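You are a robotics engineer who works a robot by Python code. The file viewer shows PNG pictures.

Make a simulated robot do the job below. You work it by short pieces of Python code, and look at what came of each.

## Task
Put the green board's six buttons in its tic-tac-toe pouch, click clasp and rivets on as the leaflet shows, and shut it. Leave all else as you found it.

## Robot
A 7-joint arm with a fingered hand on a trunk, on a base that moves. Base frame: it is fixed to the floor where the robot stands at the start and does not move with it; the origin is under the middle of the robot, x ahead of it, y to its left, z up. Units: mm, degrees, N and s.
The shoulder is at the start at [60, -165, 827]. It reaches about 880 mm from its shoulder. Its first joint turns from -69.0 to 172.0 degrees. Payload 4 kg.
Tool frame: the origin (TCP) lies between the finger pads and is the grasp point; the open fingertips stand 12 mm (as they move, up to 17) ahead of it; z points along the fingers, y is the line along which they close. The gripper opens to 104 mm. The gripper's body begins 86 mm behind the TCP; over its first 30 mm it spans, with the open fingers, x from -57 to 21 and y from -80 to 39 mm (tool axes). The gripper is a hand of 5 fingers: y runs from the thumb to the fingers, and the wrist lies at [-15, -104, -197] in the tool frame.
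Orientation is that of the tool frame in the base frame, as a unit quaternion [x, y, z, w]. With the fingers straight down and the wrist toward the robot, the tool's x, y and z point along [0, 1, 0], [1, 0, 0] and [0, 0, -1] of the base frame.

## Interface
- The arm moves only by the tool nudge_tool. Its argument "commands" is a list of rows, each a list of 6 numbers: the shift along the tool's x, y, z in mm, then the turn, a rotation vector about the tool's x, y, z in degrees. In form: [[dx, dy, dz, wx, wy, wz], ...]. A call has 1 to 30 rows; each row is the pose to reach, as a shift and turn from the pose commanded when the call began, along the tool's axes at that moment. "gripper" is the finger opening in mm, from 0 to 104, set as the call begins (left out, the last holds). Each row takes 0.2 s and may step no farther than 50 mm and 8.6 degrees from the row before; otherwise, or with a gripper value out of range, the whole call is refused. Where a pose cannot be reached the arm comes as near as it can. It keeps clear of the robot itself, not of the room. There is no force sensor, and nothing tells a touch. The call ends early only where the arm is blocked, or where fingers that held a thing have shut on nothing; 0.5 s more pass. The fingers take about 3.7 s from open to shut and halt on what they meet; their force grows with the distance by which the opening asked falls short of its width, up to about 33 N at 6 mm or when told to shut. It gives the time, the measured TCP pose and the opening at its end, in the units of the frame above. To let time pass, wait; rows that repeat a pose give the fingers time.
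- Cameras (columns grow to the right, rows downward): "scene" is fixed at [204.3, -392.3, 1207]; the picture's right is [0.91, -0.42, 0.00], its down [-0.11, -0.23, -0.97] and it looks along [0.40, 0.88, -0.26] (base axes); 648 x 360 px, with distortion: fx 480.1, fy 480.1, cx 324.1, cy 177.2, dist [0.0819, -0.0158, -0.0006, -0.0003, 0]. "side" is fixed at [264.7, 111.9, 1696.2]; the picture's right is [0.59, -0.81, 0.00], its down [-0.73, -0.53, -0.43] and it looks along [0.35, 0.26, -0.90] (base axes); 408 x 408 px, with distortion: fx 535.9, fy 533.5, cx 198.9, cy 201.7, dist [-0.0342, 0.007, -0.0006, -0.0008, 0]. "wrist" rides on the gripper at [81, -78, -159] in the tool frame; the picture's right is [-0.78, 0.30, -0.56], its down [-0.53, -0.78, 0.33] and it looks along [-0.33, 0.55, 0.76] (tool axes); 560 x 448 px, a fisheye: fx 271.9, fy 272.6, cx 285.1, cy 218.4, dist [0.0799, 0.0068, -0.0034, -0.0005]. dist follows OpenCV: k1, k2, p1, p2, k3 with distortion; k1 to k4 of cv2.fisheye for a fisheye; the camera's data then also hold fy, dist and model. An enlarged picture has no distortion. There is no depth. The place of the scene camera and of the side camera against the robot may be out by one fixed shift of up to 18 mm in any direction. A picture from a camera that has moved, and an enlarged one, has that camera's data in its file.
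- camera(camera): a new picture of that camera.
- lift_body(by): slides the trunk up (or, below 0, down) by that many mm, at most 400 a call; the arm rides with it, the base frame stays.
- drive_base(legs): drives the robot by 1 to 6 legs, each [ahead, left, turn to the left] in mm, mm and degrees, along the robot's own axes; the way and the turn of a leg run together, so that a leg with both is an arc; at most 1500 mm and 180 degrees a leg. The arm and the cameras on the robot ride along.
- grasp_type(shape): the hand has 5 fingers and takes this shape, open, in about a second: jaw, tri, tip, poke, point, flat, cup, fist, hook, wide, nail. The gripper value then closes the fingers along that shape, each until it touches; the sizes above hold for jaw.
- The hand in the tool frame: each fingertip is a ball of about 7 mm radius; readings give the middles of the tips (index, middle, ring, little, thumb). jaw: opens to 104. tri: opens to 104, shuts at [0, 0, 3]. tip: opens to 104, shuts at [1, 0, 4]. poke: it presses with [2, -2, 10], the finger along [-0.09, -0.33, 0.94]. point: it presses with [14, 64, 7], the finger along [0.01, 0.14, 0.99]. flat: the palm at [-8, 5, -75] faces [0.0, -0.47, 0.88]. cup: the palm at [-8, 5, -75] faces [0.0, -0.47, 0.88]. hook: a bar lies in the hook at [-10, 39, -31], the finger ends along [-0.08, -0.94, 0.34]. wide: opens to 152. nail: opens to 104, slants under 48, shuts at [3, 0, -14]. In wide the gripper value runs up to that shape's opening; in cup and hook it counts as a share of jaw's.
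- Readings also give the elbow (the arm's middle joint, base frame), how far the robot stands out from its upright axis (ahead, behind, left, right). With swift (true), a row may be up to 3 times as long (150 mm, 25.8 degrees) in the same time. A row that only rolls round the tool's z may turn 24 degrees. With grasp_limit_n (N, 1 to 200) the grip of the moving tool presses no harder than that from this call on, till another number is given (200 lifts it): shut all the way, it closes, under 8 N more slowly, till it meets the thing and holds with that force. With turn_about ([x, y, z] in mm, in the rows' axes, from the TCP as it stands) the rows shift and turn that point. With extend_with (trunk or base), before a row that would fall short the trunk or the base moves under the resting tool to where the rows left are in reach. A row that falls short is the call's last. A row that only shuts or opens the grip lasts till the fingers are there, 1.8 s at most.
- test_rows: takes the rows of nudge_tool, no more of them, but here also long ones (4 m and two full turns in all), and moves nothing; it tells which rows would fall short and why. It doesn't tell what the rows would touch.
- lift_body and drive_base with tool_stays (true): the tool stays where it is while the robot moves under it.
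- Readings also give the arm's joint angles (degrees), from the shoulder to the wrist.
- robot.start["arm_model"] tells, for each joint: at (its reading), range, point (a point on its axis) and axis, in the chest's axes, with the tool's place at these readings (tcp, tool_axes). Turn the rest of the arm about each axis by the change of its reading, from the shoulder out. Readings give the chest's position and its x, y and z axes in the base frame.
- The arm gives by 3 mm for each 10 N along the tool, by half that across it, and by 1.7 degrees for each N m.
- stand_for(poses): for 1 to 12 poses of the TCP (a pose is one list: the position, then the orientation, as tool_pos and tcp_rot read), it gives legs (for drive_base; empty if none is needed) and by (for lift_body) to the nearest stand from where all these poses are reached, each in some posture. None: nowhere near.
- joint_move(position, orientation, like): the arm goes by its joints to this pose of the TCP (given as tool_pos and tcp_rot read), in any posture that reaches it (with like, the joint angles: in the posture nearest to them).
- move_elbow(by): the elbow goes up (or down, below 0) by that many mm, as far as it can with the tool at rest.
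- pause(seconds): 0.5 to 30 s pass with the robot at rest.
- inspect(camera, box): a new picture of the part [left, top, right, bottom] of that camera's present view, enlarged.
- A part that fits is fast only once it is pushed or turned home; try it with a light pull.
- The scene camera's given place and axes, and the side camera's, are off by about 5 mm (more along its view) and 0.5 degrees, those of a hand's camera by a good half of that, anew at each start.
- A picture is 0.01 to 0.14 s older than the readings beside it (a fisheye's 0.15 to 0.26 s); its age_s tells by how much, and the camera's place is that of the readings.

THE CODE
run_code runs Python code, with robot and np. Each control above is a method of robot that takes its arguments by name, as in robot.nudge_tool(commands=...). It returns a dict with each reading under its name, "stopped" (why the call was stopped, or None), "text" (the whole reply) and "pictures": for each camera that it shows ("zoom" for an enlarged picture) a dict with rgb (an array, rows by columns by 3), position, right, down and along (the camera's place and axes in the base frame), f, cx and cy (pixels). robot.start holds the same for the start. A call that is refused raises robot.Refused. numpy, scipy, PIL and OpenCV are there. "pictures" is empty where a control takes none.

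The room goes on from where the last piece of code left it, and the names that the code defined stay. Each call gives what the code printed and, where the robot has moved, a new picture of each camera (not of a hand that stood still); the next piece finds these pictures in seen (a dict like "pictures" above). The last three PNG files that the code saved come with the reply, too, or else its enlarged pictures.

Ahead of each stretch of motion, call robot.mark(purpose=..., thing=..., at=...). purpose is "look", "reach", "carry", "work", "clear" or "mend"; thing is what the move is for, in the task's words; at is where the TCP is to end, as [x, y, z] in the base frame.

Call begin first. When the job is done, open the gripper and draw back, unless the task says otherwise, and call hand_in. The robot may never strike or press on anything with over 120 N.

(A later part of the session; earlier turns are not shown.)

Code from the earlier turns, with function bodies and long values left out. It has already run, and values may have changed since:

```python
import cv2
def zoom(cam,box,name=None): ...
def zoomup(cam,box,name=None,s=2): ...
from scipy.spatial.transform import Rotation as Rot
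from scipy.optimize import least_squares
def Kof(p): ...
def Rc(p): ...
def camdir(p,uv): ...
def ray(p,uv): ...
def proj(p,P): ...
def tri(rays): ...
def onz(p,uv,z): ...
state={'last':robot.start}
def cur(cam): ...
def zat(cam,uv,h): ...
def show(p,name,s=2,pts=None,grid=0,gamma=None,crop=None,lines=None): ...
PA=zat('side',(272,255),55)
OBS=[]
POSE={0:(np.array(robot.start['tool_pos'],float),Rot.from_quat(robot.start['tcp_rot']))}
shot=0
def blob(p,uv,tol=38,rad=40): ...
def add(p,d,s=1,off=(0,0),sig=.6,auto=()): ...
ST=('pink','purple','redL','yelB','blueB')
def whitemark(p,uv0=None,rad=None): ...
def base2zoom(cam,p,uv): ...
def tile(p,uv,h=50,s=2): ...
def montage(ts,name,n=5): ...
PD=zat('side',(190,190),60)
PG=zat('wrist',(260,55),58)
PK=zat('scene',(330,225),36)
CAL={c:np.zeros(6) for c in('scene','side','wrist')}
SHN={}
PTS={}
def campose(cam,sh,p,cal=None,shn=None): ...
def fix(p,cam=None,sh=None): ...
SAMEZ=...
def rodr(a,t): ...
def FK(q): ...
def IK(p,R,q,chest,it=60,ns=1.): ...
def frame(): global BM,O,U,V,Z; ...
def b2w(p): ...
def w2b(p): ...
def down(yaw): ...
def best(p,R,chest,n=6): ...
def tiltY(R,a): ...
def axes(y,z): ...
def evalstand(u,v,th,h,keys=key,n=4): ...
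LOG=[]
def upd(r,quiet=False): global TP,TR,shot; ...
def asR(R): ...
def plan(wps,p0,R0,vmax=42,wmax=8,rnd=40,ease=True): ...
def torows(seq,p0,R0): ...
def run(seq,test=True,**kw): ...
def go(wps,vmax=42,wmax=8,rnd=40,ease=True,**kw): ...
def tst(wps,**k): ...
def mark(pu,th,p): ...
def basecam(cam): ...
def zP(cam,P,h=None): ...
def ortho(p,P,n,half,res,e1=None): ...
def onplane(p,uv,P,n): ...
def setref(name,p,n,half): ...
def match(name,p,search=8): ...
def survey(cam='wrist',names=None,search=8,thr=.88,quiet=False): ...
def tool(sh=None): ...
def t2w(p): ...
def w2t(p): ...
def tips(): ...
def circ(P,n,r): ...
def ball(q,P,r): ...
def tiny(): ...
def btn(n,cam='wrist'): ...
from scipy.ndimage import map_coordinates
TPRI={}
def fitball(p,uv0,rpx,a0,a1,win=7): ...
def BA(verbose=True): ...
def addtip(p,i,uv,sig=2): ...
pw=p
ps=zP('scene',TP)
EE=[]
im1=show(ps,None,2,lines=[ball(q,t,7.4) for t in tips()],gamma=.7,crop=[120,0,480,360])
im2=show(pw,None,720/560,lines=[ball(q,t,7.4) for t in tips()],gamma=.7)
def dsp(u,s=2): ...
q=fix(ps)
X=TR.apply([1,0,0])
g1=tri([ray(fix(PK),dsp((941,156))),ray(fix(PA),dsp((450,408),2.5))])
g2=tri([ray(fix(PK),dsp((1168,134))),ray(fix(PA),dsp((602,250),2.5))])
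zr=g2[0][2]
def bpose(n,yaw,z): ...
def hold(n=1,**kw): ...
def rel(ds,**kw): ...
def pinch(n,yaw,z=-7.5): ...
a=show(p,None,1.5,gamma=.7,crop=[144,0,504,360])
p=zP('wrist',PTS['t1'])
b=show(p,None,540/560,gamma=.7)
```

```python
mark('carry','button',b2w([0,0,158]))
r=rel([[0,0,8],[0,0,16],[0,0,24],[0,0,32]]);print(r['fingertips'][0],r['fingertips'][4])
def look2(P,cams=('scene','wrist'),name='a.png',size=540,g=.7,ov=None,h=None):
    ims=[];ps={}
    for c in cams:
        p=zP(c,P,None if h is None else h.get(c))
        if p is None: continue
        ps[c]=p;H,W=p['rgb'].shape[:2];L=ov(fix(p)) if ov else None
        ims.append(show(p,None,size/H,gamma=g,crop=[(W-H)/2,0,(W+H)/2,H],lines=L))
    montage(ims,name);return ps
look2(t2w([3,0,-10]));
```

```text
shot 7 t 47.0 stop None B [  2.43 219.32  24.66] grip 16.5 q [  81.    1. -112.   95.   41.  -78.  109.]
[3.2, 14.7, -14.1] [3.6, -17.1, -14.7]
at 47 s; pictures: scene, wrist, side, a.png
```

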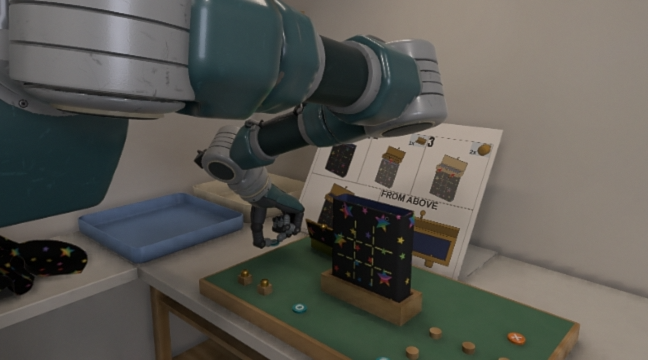

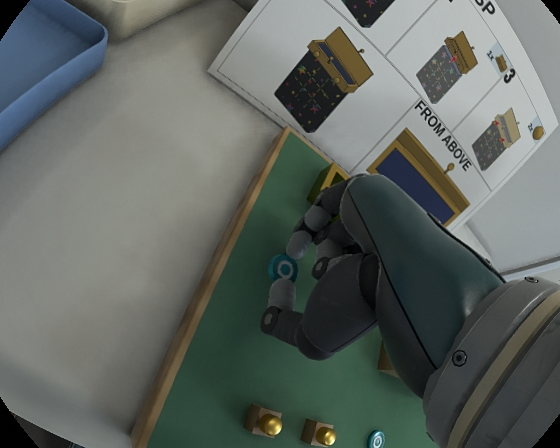

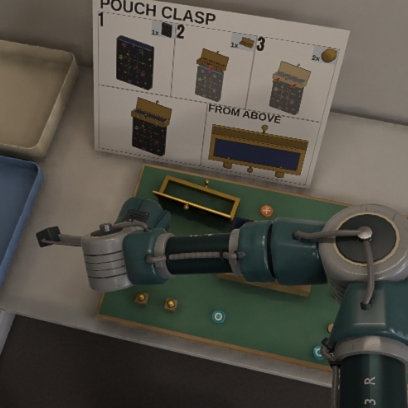

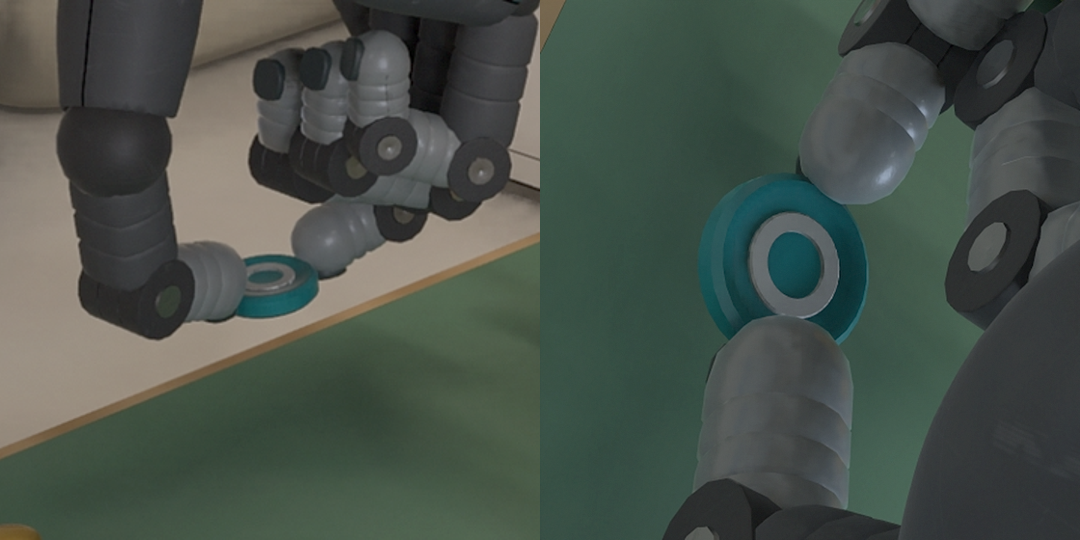

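```python
def inhand():
    p=zP('wrist',t2w([3,0,-11]));q=fix(p);u0=proj(q,t2w([3,0,-11]))[0];v=whitemark(p,u0,75)
    return w2t(onplane(q,v,t2w([0,0,-11]),TR.apply([0,0,1])))
h=inhand();print(h)
def droppose(h,v,yaw,z=159): R=down(yaw);return b2w([0,v,z])-R@[h[0],h[1],0],R
p,R=droppose(h,25,60)
w=[(b2w([0,205,195]),None,110),(p+[0,0,36],R,36),(p,R)]
mark('carry','button',p);r=go(w,vmax=36)
h=inhand();print(h,w2b(t2w(h)))
survey();BA();print(w2b(t2w(h)))
look2(t2w([3,0,-10]),('scene','wrist','side'),size=450);
```

```text
[  4.97  -1.51 -11.  ]
shot 8 t 50.2 stop None B [  3.43  23.85 159.36] grip 16.6 q [ 100.   49. -110.  116.   84.  -39.   10.]
   rows 12 err [-1.63  0.02  0.36] [ 0.2  -0.1  -0.09]
[  5.11  -3.   -11.  ] [ -2.52  23.78 170.35]
wrist [('pink', 0.99, [0.0, -1.4, 0.0]), ('purple', 0.99, [0.0, -1.3, 0.3]), ('redL', 0.99, [0.0, -2.0, 0.8]), ('yelB', 0.99, [0.0, -1.8, 0.9]), ('blueB', 0.99, [0.0, -1.7, 0.8]), ('holeL', 0.9, [-0.0, -2.0, 0.3]), ('holeR', 0.89, [0.0, -0.9, 0.2]), ('gFL', 0.97, [0.9, -3.3, 0.0]), ('gBL', 0.96, [-1.2, -3.1, 0.0]), ('LpinkS', 0.99, [-0.5, -2.3, -1.1]), ('LredS', 0.99, [-0.6, -2.7, -1.2]), ('L0', 0.99, [-0.9, -2.6, -2.0]), ('L1', 0.99, [-0.9, -1.7, -1.9]), ('L3', 0.93, [-0.1, -1.4, -0.2]), ('L4', 0.95, [0.0, 2.1, 0.1])]
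rms 0.60 [(3.1, 'cA', 'wrist', 0), (2.1, 'b1FRt', 'scene', -1), (1.8, 'cDt', 'scene', -1)]
wrist [ 0.52  3.99  2.13 -0.18  0.19 -0.07] sd [0.44 0.41 0.6 ] O [555.63 201.71 826.21] shn [-0.34  0.21  0.83  0.09  0.01 -0.01]
[ -3.6   24.93 172.5 ]
at 50 s; pictures: scene, wrist, side, a.png
```

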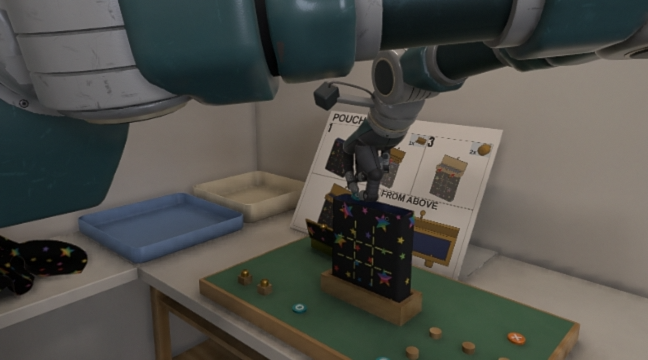

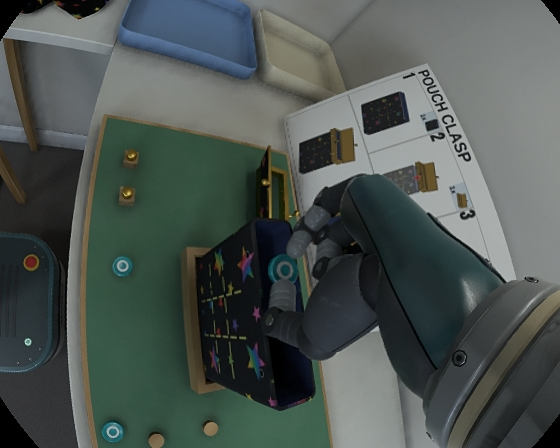

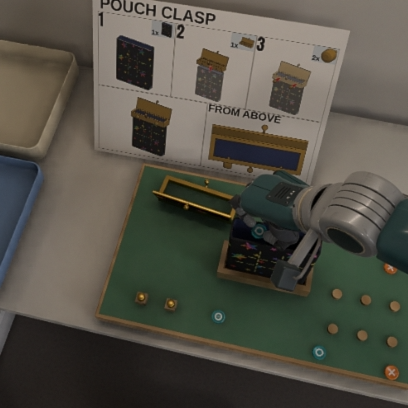

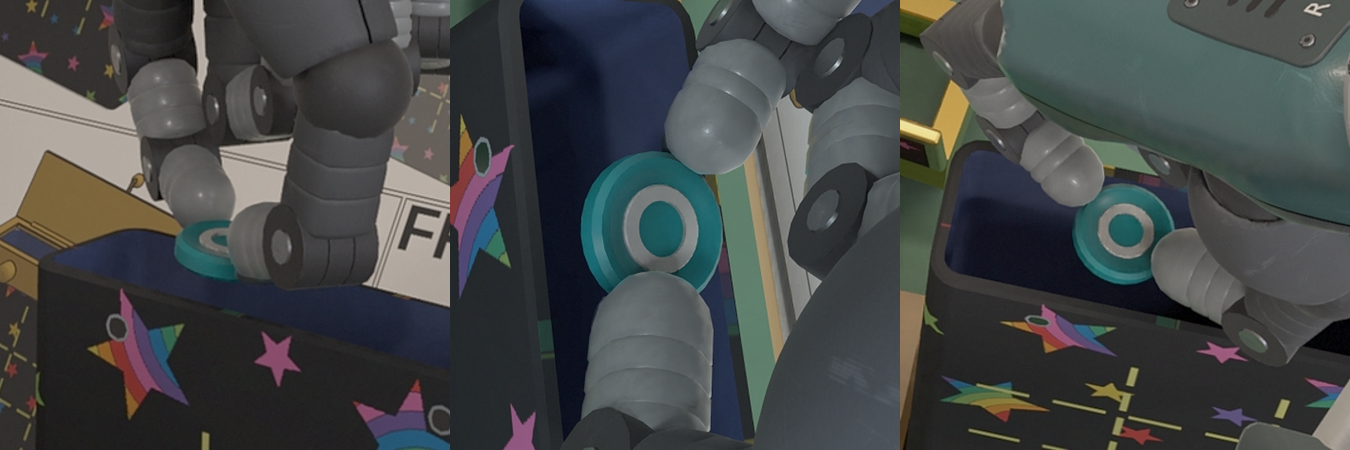

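```python
CMD=[TP+BM@np.array([1.2,0,-.3]),TR]
def send(seq,gain=.3,**kw):
    r=upd(robot.nudge_tool(commands=torows(seq,*CMD),**kw));p0,R0=seq[-1]
    e=TP-p0;a=(TR*R0.inv()).as_rotvec();print('   rows',len(seq),'err',e@BM,np.degrees(a)@BM)
    if r['stopped'] or np.linalg.norm(e)>16: print(r['text']);CMD[:]=[TP,TR];raise RuntimeError('short')
    CMD[:]=[p0+gain*e,Rot.from_rotvec(gain*a)*R0];return r
def run(seq,**kw):
    for i in range(0,len(seq),30): r=send(seq[i:i+30],**kw)
    return r
def go(wps,vmax=42,wmax=8,rnd=40,ease=True,**kw): return run(plan(wps,*CMD,vmax,wmax,rnd,ease),**kw)
def rel(ds,gain=0,**kw): return send([(CMD[0]+BM@np.array(d,float),CMD[1]) for d in ds],gain=gain,**kw)
def tst(wps,**k):
    seq=plan(wps,*CMD,**k);n=len(seq)
    if n>30: seq=[seq[int(i)] for i in np.linspace(0,n-1,30)]
    t=robot.test_rows(commands=torows(seq,*CMD))['text'];print(n,t.split('fingertips')[0]);return 'every row is in reach' in t
rel([[2.5,0,-2.5]])
mark('clear','button',TP);hold(1,gripper=34)
look2(b2w([0,20,150]),('scene','wrist','side'),size=450);
```

```text
shot 9 t 50.9 stop None B [  5.93  24.87 158.79] grip 16.6 q [ 100.   48. -110.  115.   84.  -39.    9.]
   rows 1 err [-0.35  0.19  0.9 ] [0. 0. 0.]
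shot 10 t 52.4 stop None B [  5.8   24.82 158.79] grip 33.4 q [ 100.   48. -110.  115.   84.  -39.    9.]
at 52 s; pictures: scene, wrist, side, a.png
```

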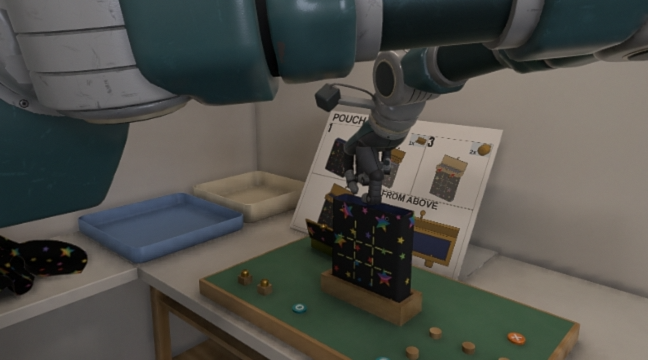

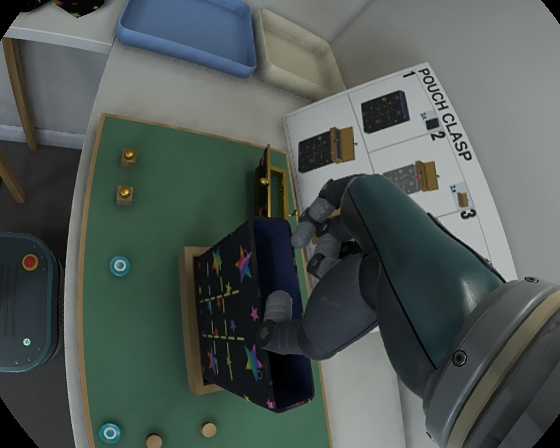

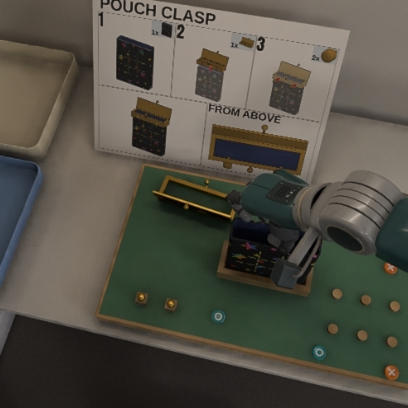

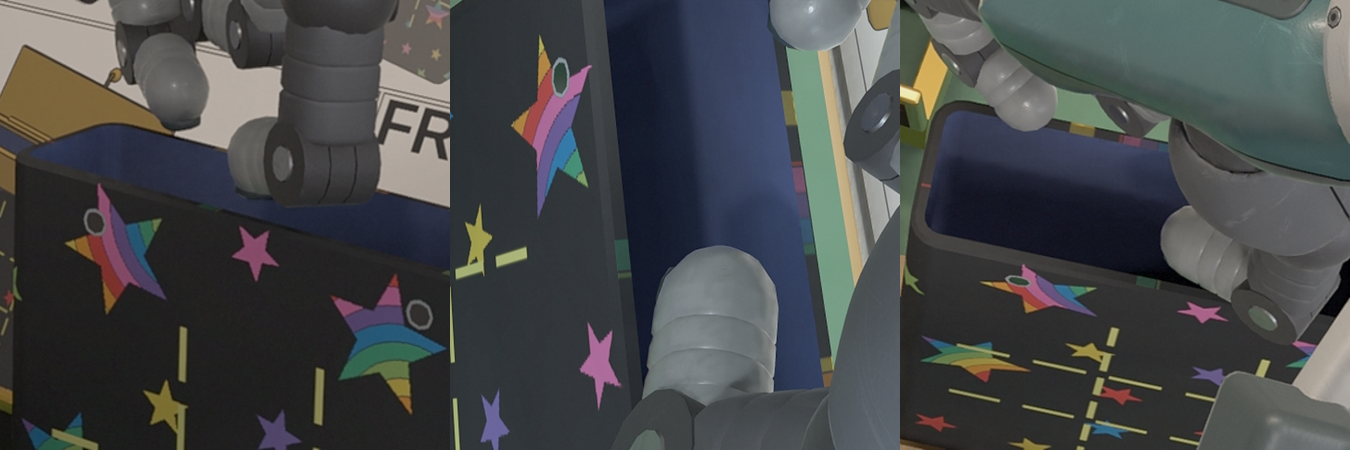

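```python
def autotip(cam,i,a0,a1,win=4,sig=2):
    P=tips()[i];p=zP(cam,P);q=fix(p);u=proj(q,P)[0];rr=8 if i==4 else 7.1;rp=np.linalg.norm(ball(q,P,rr)-u,axis=1).mean()
    c,ar,E=fitball(p,u,rp,a0,a1,win);rm=ar*np.linalg.norm(P-q['position']);print(cam,i,c-u,round(rm,2))
    if abs(rm-rr)<.45: addtip(p,i,c,sig)
survey(quiet=True);btn('t2');btn('t3')
autotip('side',0,-60,140,7);autotip('side',4,120,300,7);autotip('scene',0,-30,60,7);autotip('scene',4,140,270,7);autotip('wrist',4,-135,0);autotip('wrist',0,20,200)
BA()
def reach(n,yaw,via,z=-7.5):
    p,R=bpose(n,yaw,z);mark('reach','button',p)
    w=via+[bpose(n,yaw,-3)]
    if not tst(w): raise RuntimeError('reach')
    seq=plan(w,*CMD,vmax=38)+[(p,asR(R))]
    run(seq);print('button in tool',w2t(PTS[n]))
reach('t2',85,[(b2w([-100,60,180]),down(85),45)])
btn('t2');look2(PTS['t2'],('scene','wrist','side'),size=450);
```

```text
t2 wrist [-0.56  1.4   0.  ]
t3 wrist [-0.82  0.91  0.  ]
side 0 [0.04 3.53] 6.79
side 4 [-1.78  2.33] 7.86
scene 0 [-6.63  7.06] 8.33
scene 4 [ 9.04 11.23] 9.81
wrist 4 [0.56 5.18] 8.09
wrist 0 [ 1.07 -3.05] 7.47
rms 0.64 [(3.1, 'cA', 'wrist', 0), (2.6, 'T:4_10', 'side', 10), (2.1, 'b1FRt', 'scene', -1)]
wrist [ 0.35  4.18  2.5  -0.14  0.16 -0.08] sd [0.38 0.34 0.52] O [555.42 201.9  826.62] shn [ 0.27 -0.3  -0.31 -0.08 -0.08  0.03]
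10 every row is in reach

shot 11 t 55.1 stop None B [-93.72  58.95  -4.92] grip 33.9 q [  80.   42. -118.  114.   74.  -26.  -11.]
   rows 11 err [-0.29 -0.94  2.58] [-0.11  0.03 -0.33]
button in tool [ 1.7   0.73 -9.45]
t2 wrist [-3.28 -0.8   0.  ]
at 55 s; pictures: scene, wrist, side, a.png
```

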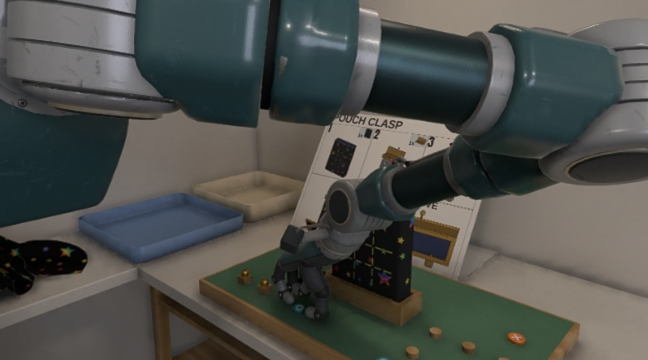

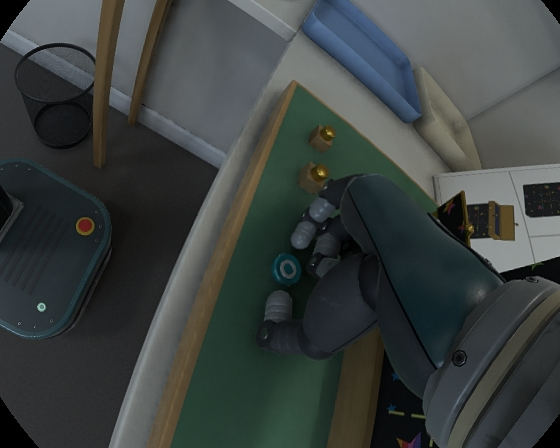

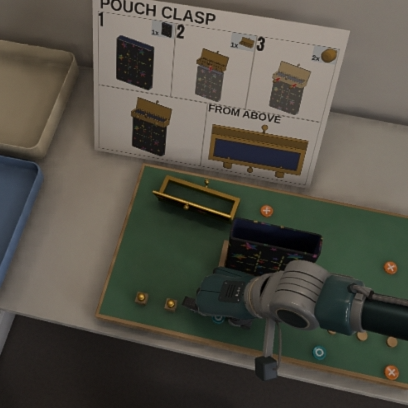

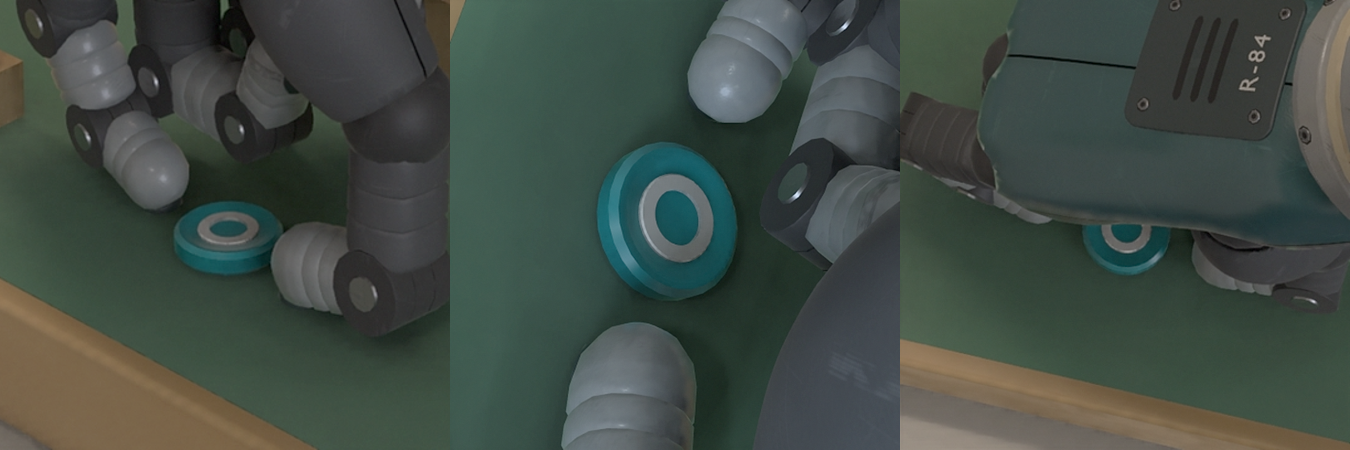

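```python
import types
c=BA.__code__
def swap(c):
    k=[]
    for a in c.co_consts:
        k.append(swap(a) if isinstance(a,types.CodeType) else a)
    return c.replace(co_consts=tuple(k))
def locate(names=None,btns=(),quiet=False):
    # pose correction of this shot from known points, calibration held
    survey(names=names,quiet=True)
    for n in btns:
        p=zP('wrist',PTS[n])
        if p is None: continue
        q=fix(p);u0=proj(q,PTS[n])[0];rad=np.linalg.norm(proj(q,circ(PTS[n],Z,11))-u0,axis=1).max();add(p,{n:whitemark(p,u0,rad)},sig=.8)
    os=[o for o in OBS if o[1]=='wrist' and o[2]==shot and not o[0].startswith('T:')]
    def f(n):
        r=[n/np.array([1.5]*3+[.2]*3)]
        for o in os:
            pos,R=campose('wrist',shot,o[3],None,n);c=(PTS[o[0]]-pos)@R;d=camdir(o[3],o[4])[0];r.append((c[:2]/c[2]-d[:2]/d[2])*o[3]['f']/o[5])
        return np.concatenate(r)
    s=least_squares(f,np.zeros(6),loss='soft_l1',f_scale=2);SHN[shot]=s.x
    if not quiet: print('   locate',len(os),s.x[:3]@BM,s.x[3:]@BM,'rms %.2f'%(np.sqrt(np.mean(s.fun[6:]**2)) if os else 0))
def carry(via,v,yaw):
    r=hold(1,gripper=0,grasp_limit_n=5)
    if r['grip_width']<12: raise RuntimeError('no button')
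    h=inhand();print('in hand',h)
    p,R=droppose(h,v,yaw,157.5);mark('carry','button',p)
    p0,R0=CMD;seq=[(p0+[0,0,8*i],R0) for i in(1,2,3)]
    seq+=plan([(np.array([*p0[:2],p[2]+36])+BM@np.array(via,float),None,45),(p+[0,0,36],R,36),(p,R)],seq[-1][0],R0,vmax=36)
    r=run(seq);locate(ST+('holeL','holeR','gFL','gBL','L0','L1'));h=inhand();b=w2b(t2w(h));print('button at',b,h);return b
b=carry([0,0,0],15,75)
look2(t2w([3,0,-10]),('scene','wrist','side'),size=450);
```

```text
shot 12 t 56.8 stop None B [-93.57  58.78  -5.32] grip 18.6 q [  80.   42. -118.  114.   74.  -26.  -11.]
in hand [  6.7   -1.42 -11.  ]
shot 13 t 60.0 stop None B [  7.91  15.32 158.18] grip 17.9 q [  96.   49. -106.  109.  104.  -44.  -22.]
   rows 14 err [1.07 0.69 0.68] [-0.32  0.11  0.33]
   locate 6 [-0.22  0.84  8.02] [-0.    0.07  0.12] rms 0.29
button at [  1.    15.77 177.21] [  6.4   -2.13 -10.99]
at 60 s; pictures: scene, wrist, side, a.png
```

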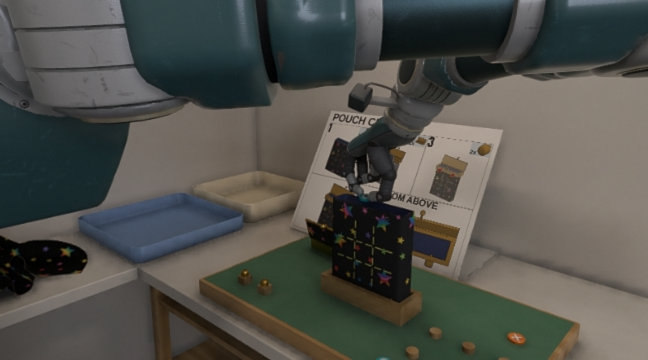

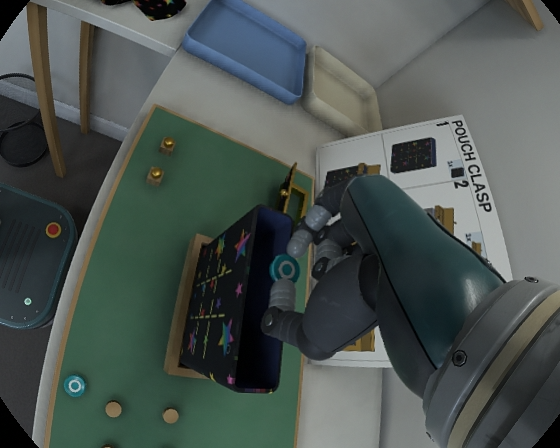

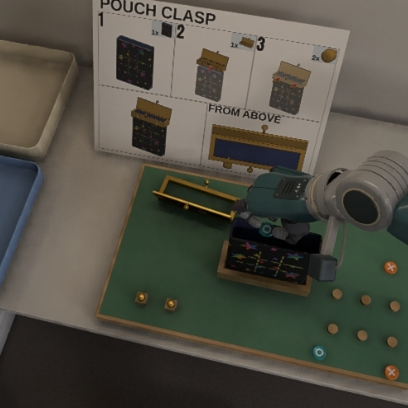

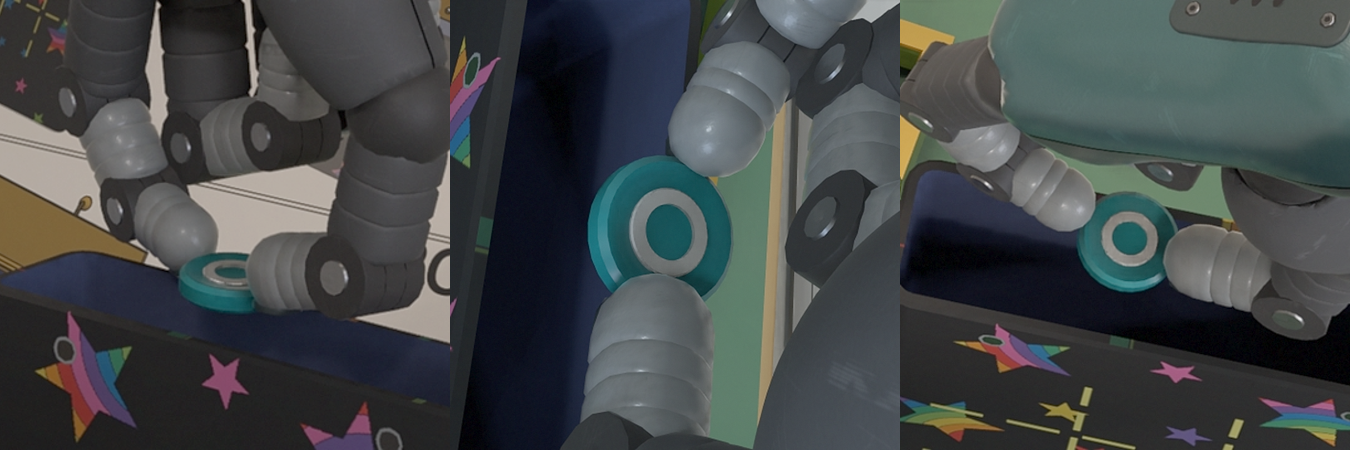

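```python
print([o[0] for o in OBS if o[2]==shot])
OBS[:]=[o for o in OBS if o[2]!=shot];SHN.pop(shot)
def check(names,cams=('scene','side'),search=10):
    out={}
    for n in names:
        rs=[];t=[]
        for c in cams:
            p=zP(c,PTS[n])
            if p is None: continue
            uv,sc,d=match(n,p,search)
            if sc>.8: rs.append(ray(fix(p),uv));t.append((c,round(float(sc),2),d.round(1).tolist()))
        if len(rs)>1: P,e=tri(rs);out[n]=P;print(n,(P-PTS[n])@BM,e,t)
        else: print(n,t)
    return out
check(ST+('holeL','holeR','gFL','gBL','L0','L1'),('scene','side'));check(ST+('gFL','gBL','L0','L1'),('wrist',));tiny()
```

```text
['purple', 'redL', 'yelB', 'blueB', 'L0', 'L1']
pink [ 0.06 -0.18 -0.06] [0.0, 0.0] [('scene', 0.98, [-0.0, -0.2, -0.0]), ('side', 0.98, [0.0, -0.2, 0.2])]
purple [ 0.1  -0.11 -0.14] [0.0, 0.0] [('scene', 1.0, [-0.0, -0.2, -0.1]), ('side', 0.99, [0.0, -0.1, 0.2])]
redL [ 0.01 -0.08 -0.07] [0.0, 0.0] [('scene', 0.99, [0.0, -0.1, -0.1]), ('side', 0.98, [0.0, -0.1, -0.0])]
yelB [ 0.03 -0.07 -0.11] [0.0, 0.0] [('scene', 0.98, [0.0, -0.1, -0.1]), ('side', 0.98, [-0.0, -0.1, -0.1])]
blueB [-0.01 -0.16 -0.13] [0.0, 0.0] [('scene', 0.99, [-0.0, -0.1, -0.1]), ('side', 0.98, [-0.0, -0.2, -0.1])]
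holeL [ 0.03 -0.18  0.03] [0.0, 0.0] [('scene', 0.92, [0.0, -0.2, 0.0]), ('side', 0.89, [0.0, -0.2, 0.2])]
holeR [ 0.01 -0.11  0.02] [0.1, 0.1] [('scene', 0.92, [0.0, -0.1, -0.0]), ('side', 0.85, [-0.0, -0.1, 0.1])]
gFL [ 0.06  0.07 -0.21] [0.1, 0.1] [('scene', 0.91, [-0.1, -0.3, 0.0]), ('side', 1.0, [-0.1, 0.1, 0.0])]
gBL [('side', 0.99, [0.0, -0.0, 0.0])]
L0 [-0.13 -0.14  0.09] [0.1, 0.1] [('scene', 1.0, [0.0, -0.1, 0.1]), ('side', 0.97, [-0.0, -0.0, -0.1])]
L1 [('side', 0.94, [0.0, -0.2, 0.1])]
pink [('wrist', 0.98, [-0.0, -0.9, -7.9])]
purple [('wrist', 0.99, [0.0, -0.9, -7.6])]
redL [('wrist', 0.99, [-0.0, -1.4, -6.2])]
yelB [('wrist', 0.99, [0.0, -1.1, -6.5])]
blueB [('wrist', 0.98, [-0.0, -1.0, -6.3])]
gFL [('wrist', 0.95, [2.3, -8.4, 0.0])]
gBL [('wrist', 0.96, [-5.1, -8.0, 0.0])]
L0 [('wrist', 0.99, [-3.1, -5.1, -6.6])]
L1 [('wrist', 0.99, [-3.2, -3.3, -6.8])]
at 60 s; pictures: t.png
```

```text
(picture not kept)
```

```python
print(state['last']['text'])
def btri(P):
    rs=[]
    for c in('scene','side'):
        p=zP(c,P);q=fix(p);v=whitemark(p,proj(q,P)[0],30);rs.append(ray(q,v))
    return tri(rs)
P,e=btri(t2w([6.4,-2,-11]));print(w2b(P),e,w2t(P))
p=zP('wrist',TP);print(TR.inv().apply(p['position']-TP),p['age_s'],TR.inv().apply(seen['wrist']['position']-TP))
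for s,l in LOG: print(s,l['chest position'],l['trunk travel left (down, up)'],l['chest axes'][2],l['robot x, y, heading'])
look2(t2w([3,0,-10]),('scene','wrist','side'),size=450,ov=lambda q:[ball(q,t,7.5) for t in tips()[[0,4]]]);
```

```text
clock: 60.0
tool_pos: [556.6, 219.1, 984.8]
tcp_rot: [-0.076, 0.997, -0.003, 0.0]
grip_width: 17.9
shape: nail
fingertips: [[2.9, 16.0, -13.7], [-8.6, -3.9, -56.6], [-25.1, -6.9, -63.3], [-36.0, -7.0, -69.6], [2.2, -16.7, -14.6]]
joint angles: [96.5, 48.7, -105.7, 109.2, 103.8, -43.5, -22.3]
elbow: [528.5, -188.9, 1246.0]
joints allow a turn about the tool's z of: [170.0, -160.0]
trunk travel left (down, up): [-722.0, 188.0]
robot x, y, heading: [93.7, 64.7, 23.4]
stands out: [554.0, 240.0, 240.0, 484.0]
chest position: [95.7, 65.7, 1226.4]
chest axes: [[0.9185, 0.3954, -0.0027], [-0.3954, 0.9185, 0.0025], [0.0034, -0.0013, 1.0]]
[  1.34  15.39 173.61] [2.3, 2.3] [  6.38  -1.69 -15.42]
[  80.58  -79.96 -158.09] 0.252 [  80.58  -79.96 -158.09]
1 [0.8, 0.5, 1227.3] [-722.0, 188.0] [0.001, 0.0003, 1.0] [0.9, 2.1, -0.1]
2 [93.0, 69.4, 1227.1] [-722.0, 188.0] [0.0011, 0.0009, 1.0] [93.5, 64.6, 23.4]
3 [93.0, 69.3, 1227.1] [-722.0, 188.0] [0.0008, 0.0007, 1.0] [93.8, 64.8, 23.4]
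4 [95.1, 68.3, 1227.9] [-722.0, 188.0] [0.0027, 0.0007, 1.0] [93.7, 64.7, 23.4]
5 [94.5, 68.3, 1227.2] [-722.0, 188.0] [0.0024, 0.0005, 1.0] [93.7, 64.7, 23.4]
6 [94.6, 68.1, 1227.3] [-722.0, 188.0] [0.0025, 0.0003, 1.0] [93.7, 64.7, 23.4]
7 [94.8, 68.5, 1227.2] [-722.0, 188.0] [0.0027, 0.0006, 1.0] [93.7, 64.8, 23.4]
8 [95.4, 65.8, 1226.6] [-722.0, 188.0] [0.0033, -0.0013, 1.0] [93.7, 64.8, 23.4]
9 [95.5, 65.8, 1226.6] [-722.0, 188.0] [0.0033, -0.0013, 1.0] [93.7, 64.7, 23.4]
10 [95.4, 65.8, 1226.6] [-722.0, 188.0] [0.0033, -0.0013, 1.0] [93.7, 64.7, 23.4]
11 [94.3, 66.2, 1227.1] [-722.0, 188.0] [0.0026, -0.0013, 1.0] [93.7, 64.7, 23.4]
12 [94.4, 66.2, 1227.0] [-722.0, 188.0] [0.0027, -0.0013, 1.0] [93.7, 64.7, 23.4]
13 [95.7, 65.7, 1226.4] [-722.0, 188.0] [0.0034, -0.0013, 1.0] [93.7, 64.7, 23.4]
at 60 s; pictures: a.png
```

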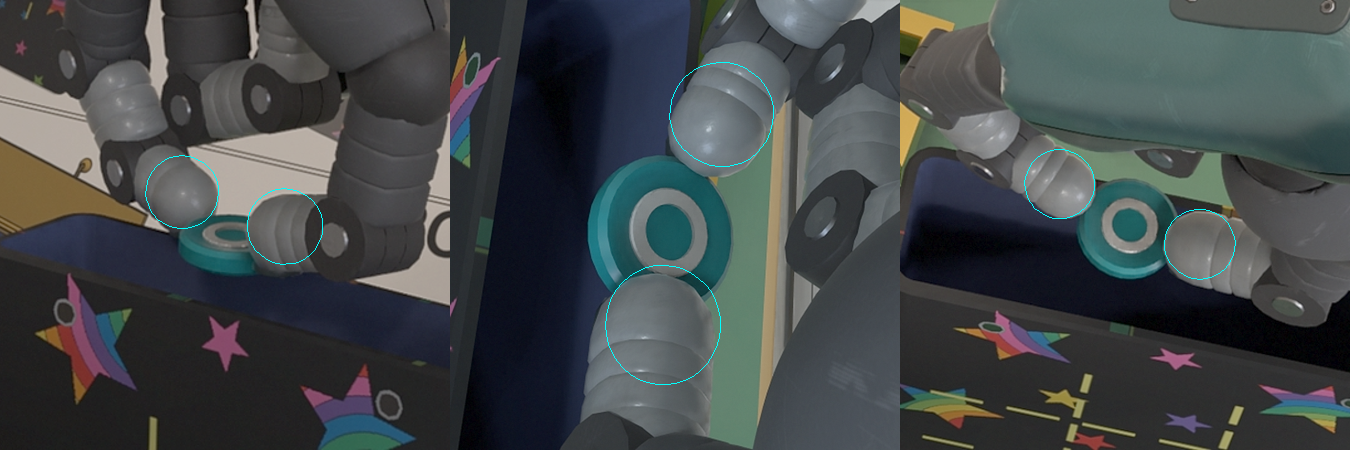

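```python
mark('clear','button',TP);hold(1,gripper=34)
OBS[:]=[o for o in OBS if not(o[2] in(4,8,11,13) and o[1]=='wrist')]
for s in(4,8,11,13): SHN.pop(s,None)
survey();btn('t3')
autotip('side',0,-60,140,5);autotip('side',4,120,300,5);autotip('scene',0,-50,40,5);autotip('scene',4,140,260,5);autotip('wrist',4,-135,0);autotip('wrist',0,20,200)
BA();print(SHN)
look2(t2w([3,0,-10]),('scene','wrist','side'),size=450,ov=lambda q:[ball(q,t,r) for t,r in zip(tips()[[0,4]],(7.1,8))]);
```

```text
shot 14 t 61.5 stop None B [  8.01  15.28 158.68] grip 33.8 q [  96.   49. -106.  109.  104.  -43.  -22.]
wrist [('pink', 0.98, [-0.0, -0.4, 1.1]), ('purple', 0.99, [0.0, -0.2, 1.3]), ('redL', 0.99, [0.0, -0.8, 1.9]), ('yelB', 0.99, [-0.0, -0.4, 1.4]), ('blueB', 0.99, [-0.0, -0.4, 1.7]), ('gFL', 0.96, [0.2, -0.5, 0.0]), ('gBL', 0.96, [0.1, 0.0, 0.0]), ('LredS', 0.99, [0.1, 0.1, 0.2]), ('L0', 0.99, [-0.1, 0.2, -0.1]), ('L1', 0.99, [-0.0, 0.2, -0.1]), ('L3', 0.97, [0.0, -0.1, 0.0])]
t3 wrist [ 0.53 -0.07  0.  ]
side 0 [2.63 3.18] 6.84
side 4 [-5.31  1.69] 7.93
scene 0 [-1.55  7.32] 7.52
scene 4 [-1.75  7.63] 8.35
wrist 4 [-4.09  0.44] 8.22
wrist 0 [-1.61  2.26] 7.22
rms 0.69 [(3.1, 'cA', 'wrist', 0), (2.5, 'T:4_10', 'side', 10), (2.1, 'b1FRt', 'scene', -1)]
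wrist [ 0.82  4.01  1.43 -0.13  0.13 -0.05] sd [0.4  0.33 0.54] O [555.15 201.89 827.6 ] shn [-0.44  0.15 -0.03  0.03  0.03 -0.03]
{0: array([-1.17, -0.01,  1.  ,  0.11,  0.  ,  0.08]), 3: array([ 0.08, -0.09,  0.09,  0.  , -0.04, -0.03]), 10: array([ 0.34, -0.09, -0.29, -0.07, -0.06,  0.06]), 4: array([ 0.04,  0.01,  0.06, -0.  ,  0.  , -0.  ]), 14: array([-0.44,  0.15, -0.03,  0.03,  0.03, -0.03])}
at 61 s; pictures: scene, wrist, side, a.png
```

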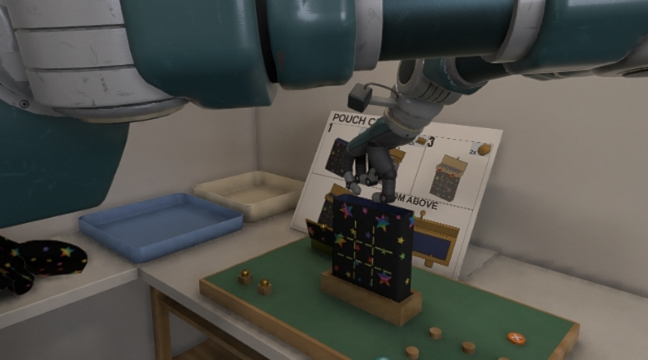

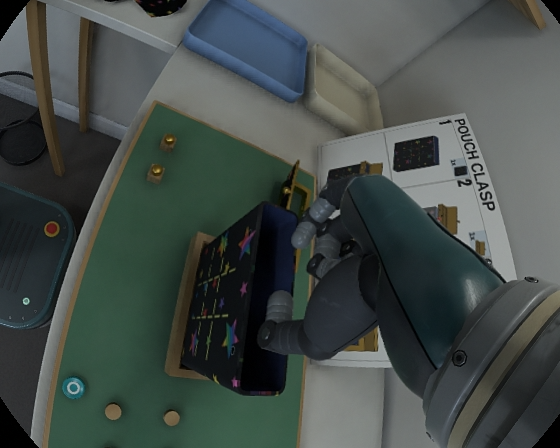

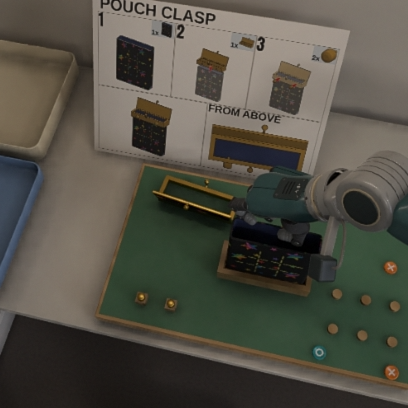

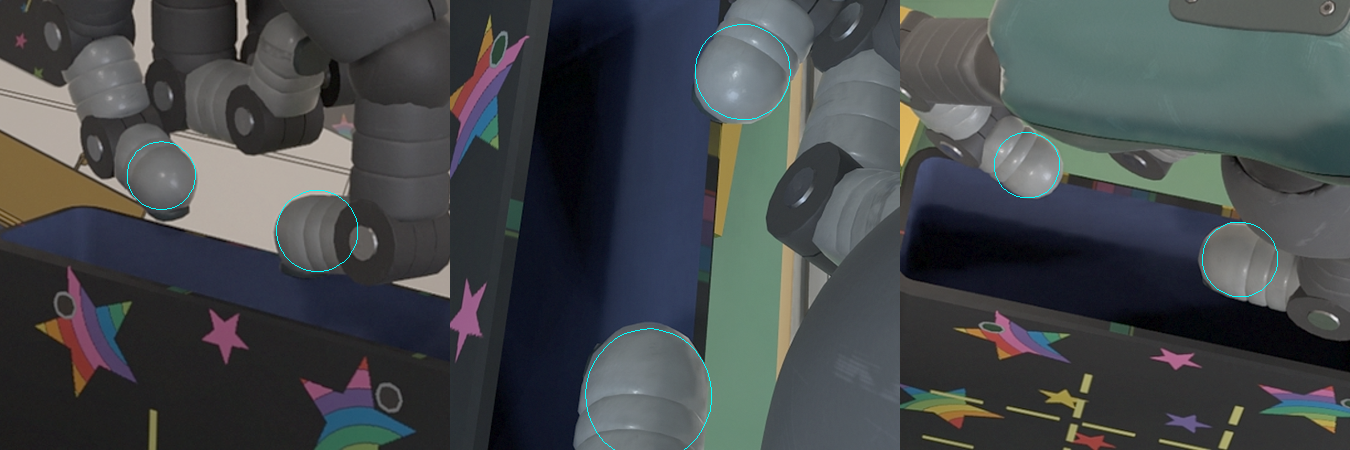

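```python
def bpose(n,yaw,z):
    R=down(yaw);b=w2b(PTS[n]);return b2w([b[0],b[1],z])-R@[3.0,-.4,0],R
def carry(via,v,yaw,Rvia=None):
    r=hold(1,gripper=0,grasp_limit_n=5)
    if r['grip_width']<12: raise RuntimeError('no button')
    h=inhand();print('in hand',h);survey(quiet=True)
    p,R=droppose(h,v,yaw,157);mark('carry','button',p)
    p0,R0=CMD;seq=[(p0+[0,0,8*i],R0) for i in(1,2,3)]
    seq+=plan([(np.array([*p0[:2],p[2]+36])+BM@np.array(via,float),Rvia,60),(p+[0,0,36],R,36),(p,R)],seq[-1][0],R0,vmax=36)
    r=run(seq);h=inhand();b=w2b(t2w(h));print('button at',b,h)
    look2(t2w([3,0,-10]),('scene','wrist','side'),size=300)
    if r['grip_width']<12 or abs(b[0])>8: raise RuntimeError('check')
    if abs(b[0])>2.5: rel([[-b[0],0,0]])
    mark('clear','button',TP);hold(1,gripper=34)
reach('t3',70,[(b2w([-105,-98,180]),down(70),80)],z=-8)
carry([10,10,0],-10,70)
```

```text
10 every row is in reach

shot 15 t 64.4 stop None B [-113.23 -110.39   -7.1 ] grip 33.8 q [  80.   72. -120.  120.   86.  -24.  -31.]
   rows 12 err [ 0.44 -0.57  0.9 ] [0.04 0.11 0.03]
button in tool [  3.63  -0.02 -11.59]
shot 16 t 65.9 stop None B [-112.31 -110.02   -6.  ] grip 17.7 q [  80.   72. -120.  120.   86.  -24.  -31.]
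in hand [  6.74  -1.3  -11.  ]
shot 17 t 69.1 stop None B [  5.59 -12.88 156.1 ] grip 16.6 q [  98.   54. -107.  112.  101.  -43.  -18.]
   rows 14 err [-1.18 -1.8  -0.9 ] [-0.06  0.15  0.03]
button at [  4.87 -14.43 167.1 ] [  0.17  -1.73 -11.  ]
shot 18 t 69.5 stop None B [  2.29 -12.21 155.9 ] grip 17.0 q [  98.   54. -107.  113.  100.  -43.  -17.]
   rows 1 err [ 0.74 -0.59 -0.83] [ 0.02 -0.04  0.02]
shot 19 t 71.0 stop None B [  2.73 -12.18 155.9 ] grip 33.6 q [  98.   54. -107.  113.  100.  -43.  -17.]
at 71 s; pictures: scene, wrist, side, a.png
```

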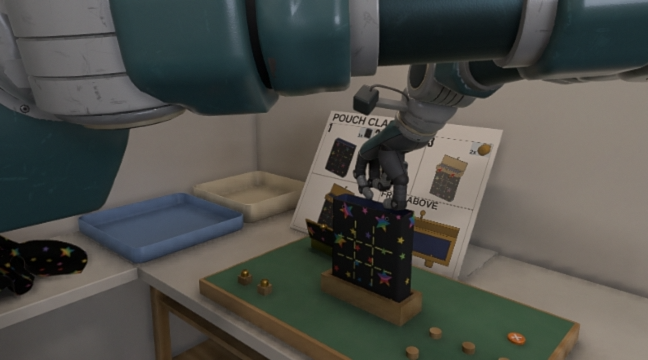

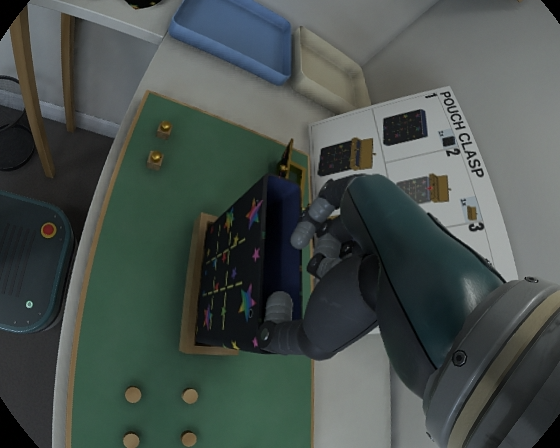

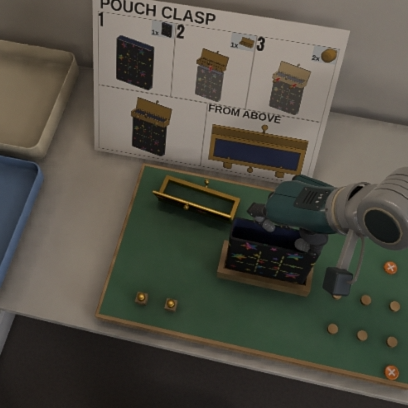

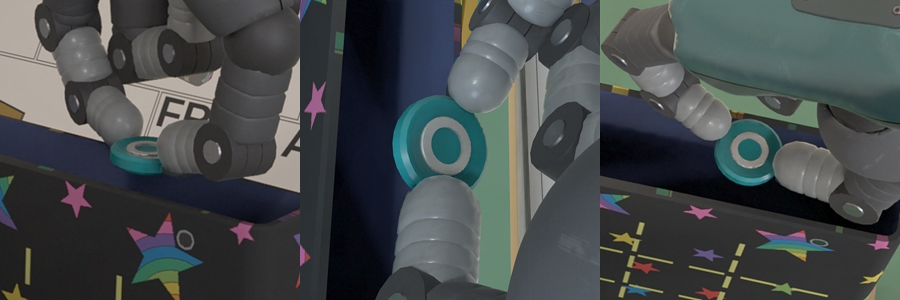

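```python
p=zat('side',(270,265),85);a=show(p,None,1.5,gamma=.7);p=zat('wrist',(215,290),120);b=show(p,None,612/560,gamma=.6);montage([a,b],'a.png')
survey(quiet=True)
autotip('side',0,-60,140,5);autotip('side',4,120,300,5);autotip('scene',0,-50,40,5);autotip('scene',4,140,260,5);autotip('wrist',4,-135,0);autotip('wrist',0,20,200)
BA()
```

```text
side 0 [-1.14 -0.09] 7.45
side 4 [-2.9   0.77] 7.9
scene 0 [-7.65 -1.19] 7.78
scene 4 [-2.9   0.09] 7.79
wrist 4 [ 1.01 -1.51] 8.16
wrist 0 [-0.25 -0.72] 6.69
rms 0.68 [(3.1, 'cA', 'wrist', 0), (2.4, 'T:4_10', 'side', 10), (2.1, 'b1FRt', 'scene', -1)]
wrist [ 0.93  3.65  1.08 -0.12  0.13 -0.13] sd [0.33 0.28 0.42] O [555.54 201.92 827.42] shn [-0.35 -0.41  0.01 -0.01 -0.02  0.07]
at 71 s; pictures: a.png
```

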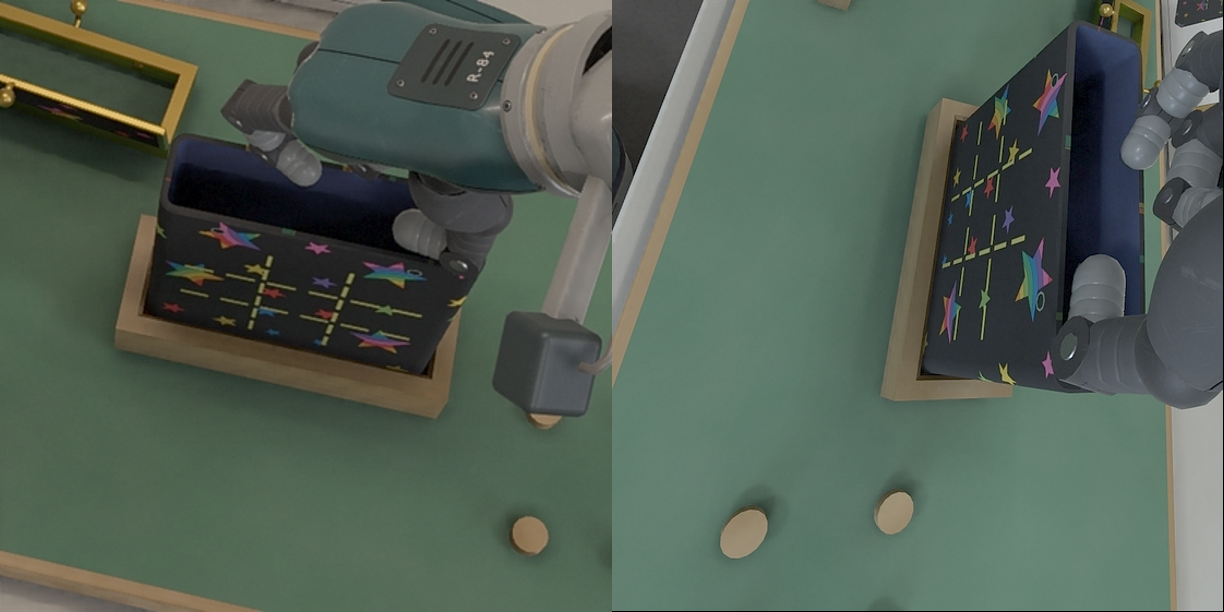

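```python
def inhand():
    p=zP('wrist',t2w([3,0,-11]));q=fix(p);u0=proj(q,t2w([4,-1,-9]))[0]
    hsv=cv2.cvtColor(p['rgb'],cv2.COLOR_RGB2HSV);yy,xx=np.mgrid[:hsv.shape[0],:hsv.shape[1]]
    m=(hsv[...,1]>150)&(hsv[...,2]>45)&((abs(hsv[...,0].astype(int)-92)<8)|(abs(hsv[...,0].astype(int)-13)<7))&(np.hypot(xx-u0[0],yy-u0[1])<135)
    m=cv2.morphologyEx(m.astype(np.uint8),cv2.MORPH_OPEN,np.ones((5,5)));n,l,st,ce=cv2.connectedComponentsWithStats(m);i=1+st[1:,4].argmax()
    (x,y),r=cv2.minEnclosingCircle(np.argwhere(l==i)[:,::-1].astype(np.float32))
    return w2t(onplane(q,(x,y),t2w([0,0,-9.5]),TR.apply([0,0,1])))
reach('o3',70,[(b2w([-100,-185,185]),down(70),100),(bpose('o3',70,45)[0],None,30)],z=-8)
carry([25,50,0],-30,70)
```

```text
11 every row is in reach

shot 20 t 74.0 stop None B [-118.43 -226.6    -8.32] grip 35.0 q [  82.   84. -121.  110.  119.  -32.  -73.]
   rows 13 err [ 1.13 -1.01 -0.32] [-0.21  0.08 -0.16]
button in tool [  4.41   0.1  -12.82]
shot 21 t 75.7 stop None B [-117.67 -225.84   -8.02] grip 18.5 q [  82.   84. -121.  110.  119.  -32.  -73.]
in hand [ 4.01  0.7  -9.5 ]
shot 22 t 79.4 stop None B [  3.18 -29.97 155.48] grip 17.4 q [  98.   56. -108.  112.  103.  -43.  -22.]
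   rows 16 err [-0.35  2.06 -1.52] [ 0.26  0.02 -0.16]
button at [ -4.2  -29.23 164.99] [ 7.21 -1.81 -9.5 ]
shot 23 t 79.9 stop None B [  7.77 -31.2  155.68] grip 17.4 q [  98.   56. -108.  111.  104.  -43.  -23.]
   rows 1 err [ 0.14  0.21 -0.86] [ 0.07  0.06 -0.11]
shot 24 t 81.3 stop None B [  7.63 -31.03 155.98] grip 33.6 q [  98.   56. -108.  111.  104.  -43.  -23.]
at 81 s; pictures: scene, wrist, side, a.png
```

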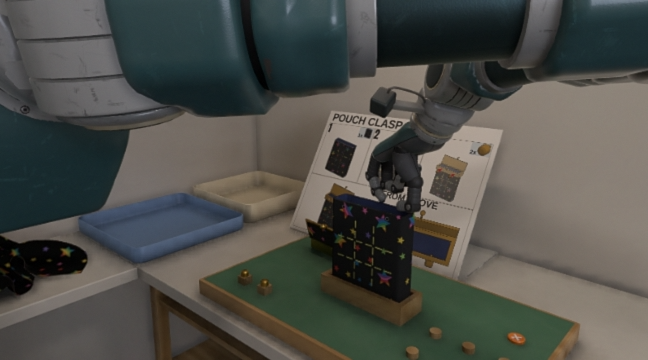

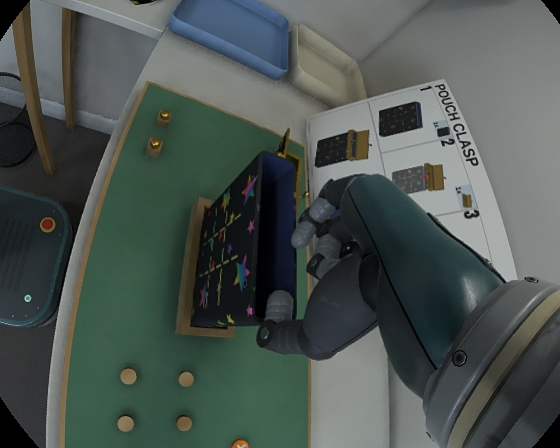

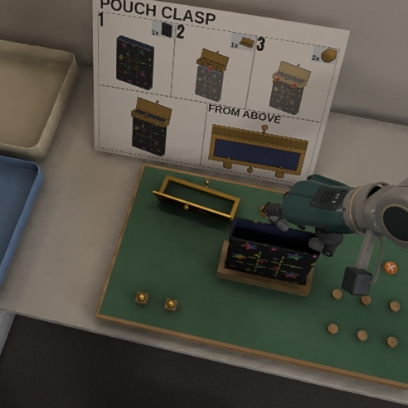

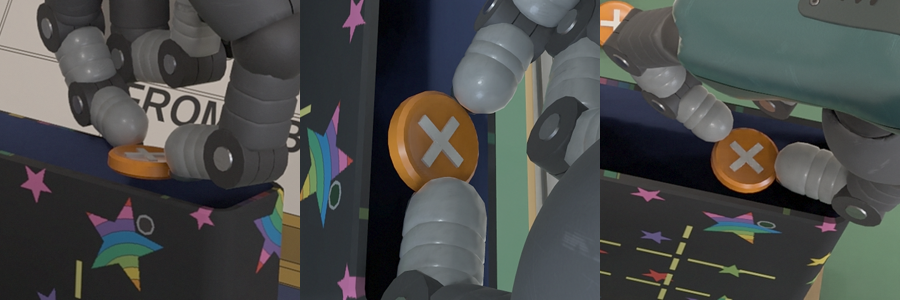

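```python
def droppose(h,v,yaw,z=159): R=down(yaw);return b2w([0,v,z+.5])-R@[6.3,-1.8,0],R
reach('o2',70,[(b2w([45,-195,182]),down(70),90)],z=-8)
carry([-10,45,0],0,80)
```

```text
10 every row is in reach

shot 25 t 84.0 stop None B [  58.09 -211.27   -6.92] grip 33.9 q [  74.   60. -102.   78.  128.  -45.  -75.]
   rows 12 err [ 3.18 -0.83  1.08] [ 0.06 -0.15  0.07]
button in tool [  6.25  -0.67 -11.43]
shot 26 t 85.7 stop None B [  58.21 -211.75   -6.62] grip 16.9 q [  74.   60. -102.   78.  128.  -45.  -75.]
in hand [ 9.89 -0.   -9.5 ]
shot 27 t 89.4 stop None B [  5.71  -1.31 156.68] grip 15.9 q [  98.   50. -106.  108.  111.  -46.  -33.]
   rows 16 err [-0.81 -1.99 -0.82] [-0.19  0.18  0.07]
button at [  0.37   0.99 166.19] [ 5.68  1.31 -9.5 ]
shot 28 t 90.9 stop None B [  5.5   -1.54 156.48] grip 34.0 q [  98.   50. -106.  108.  111.  -46.  -33.]
at 91 s; pictures: scene, wrist, side, a.png
```

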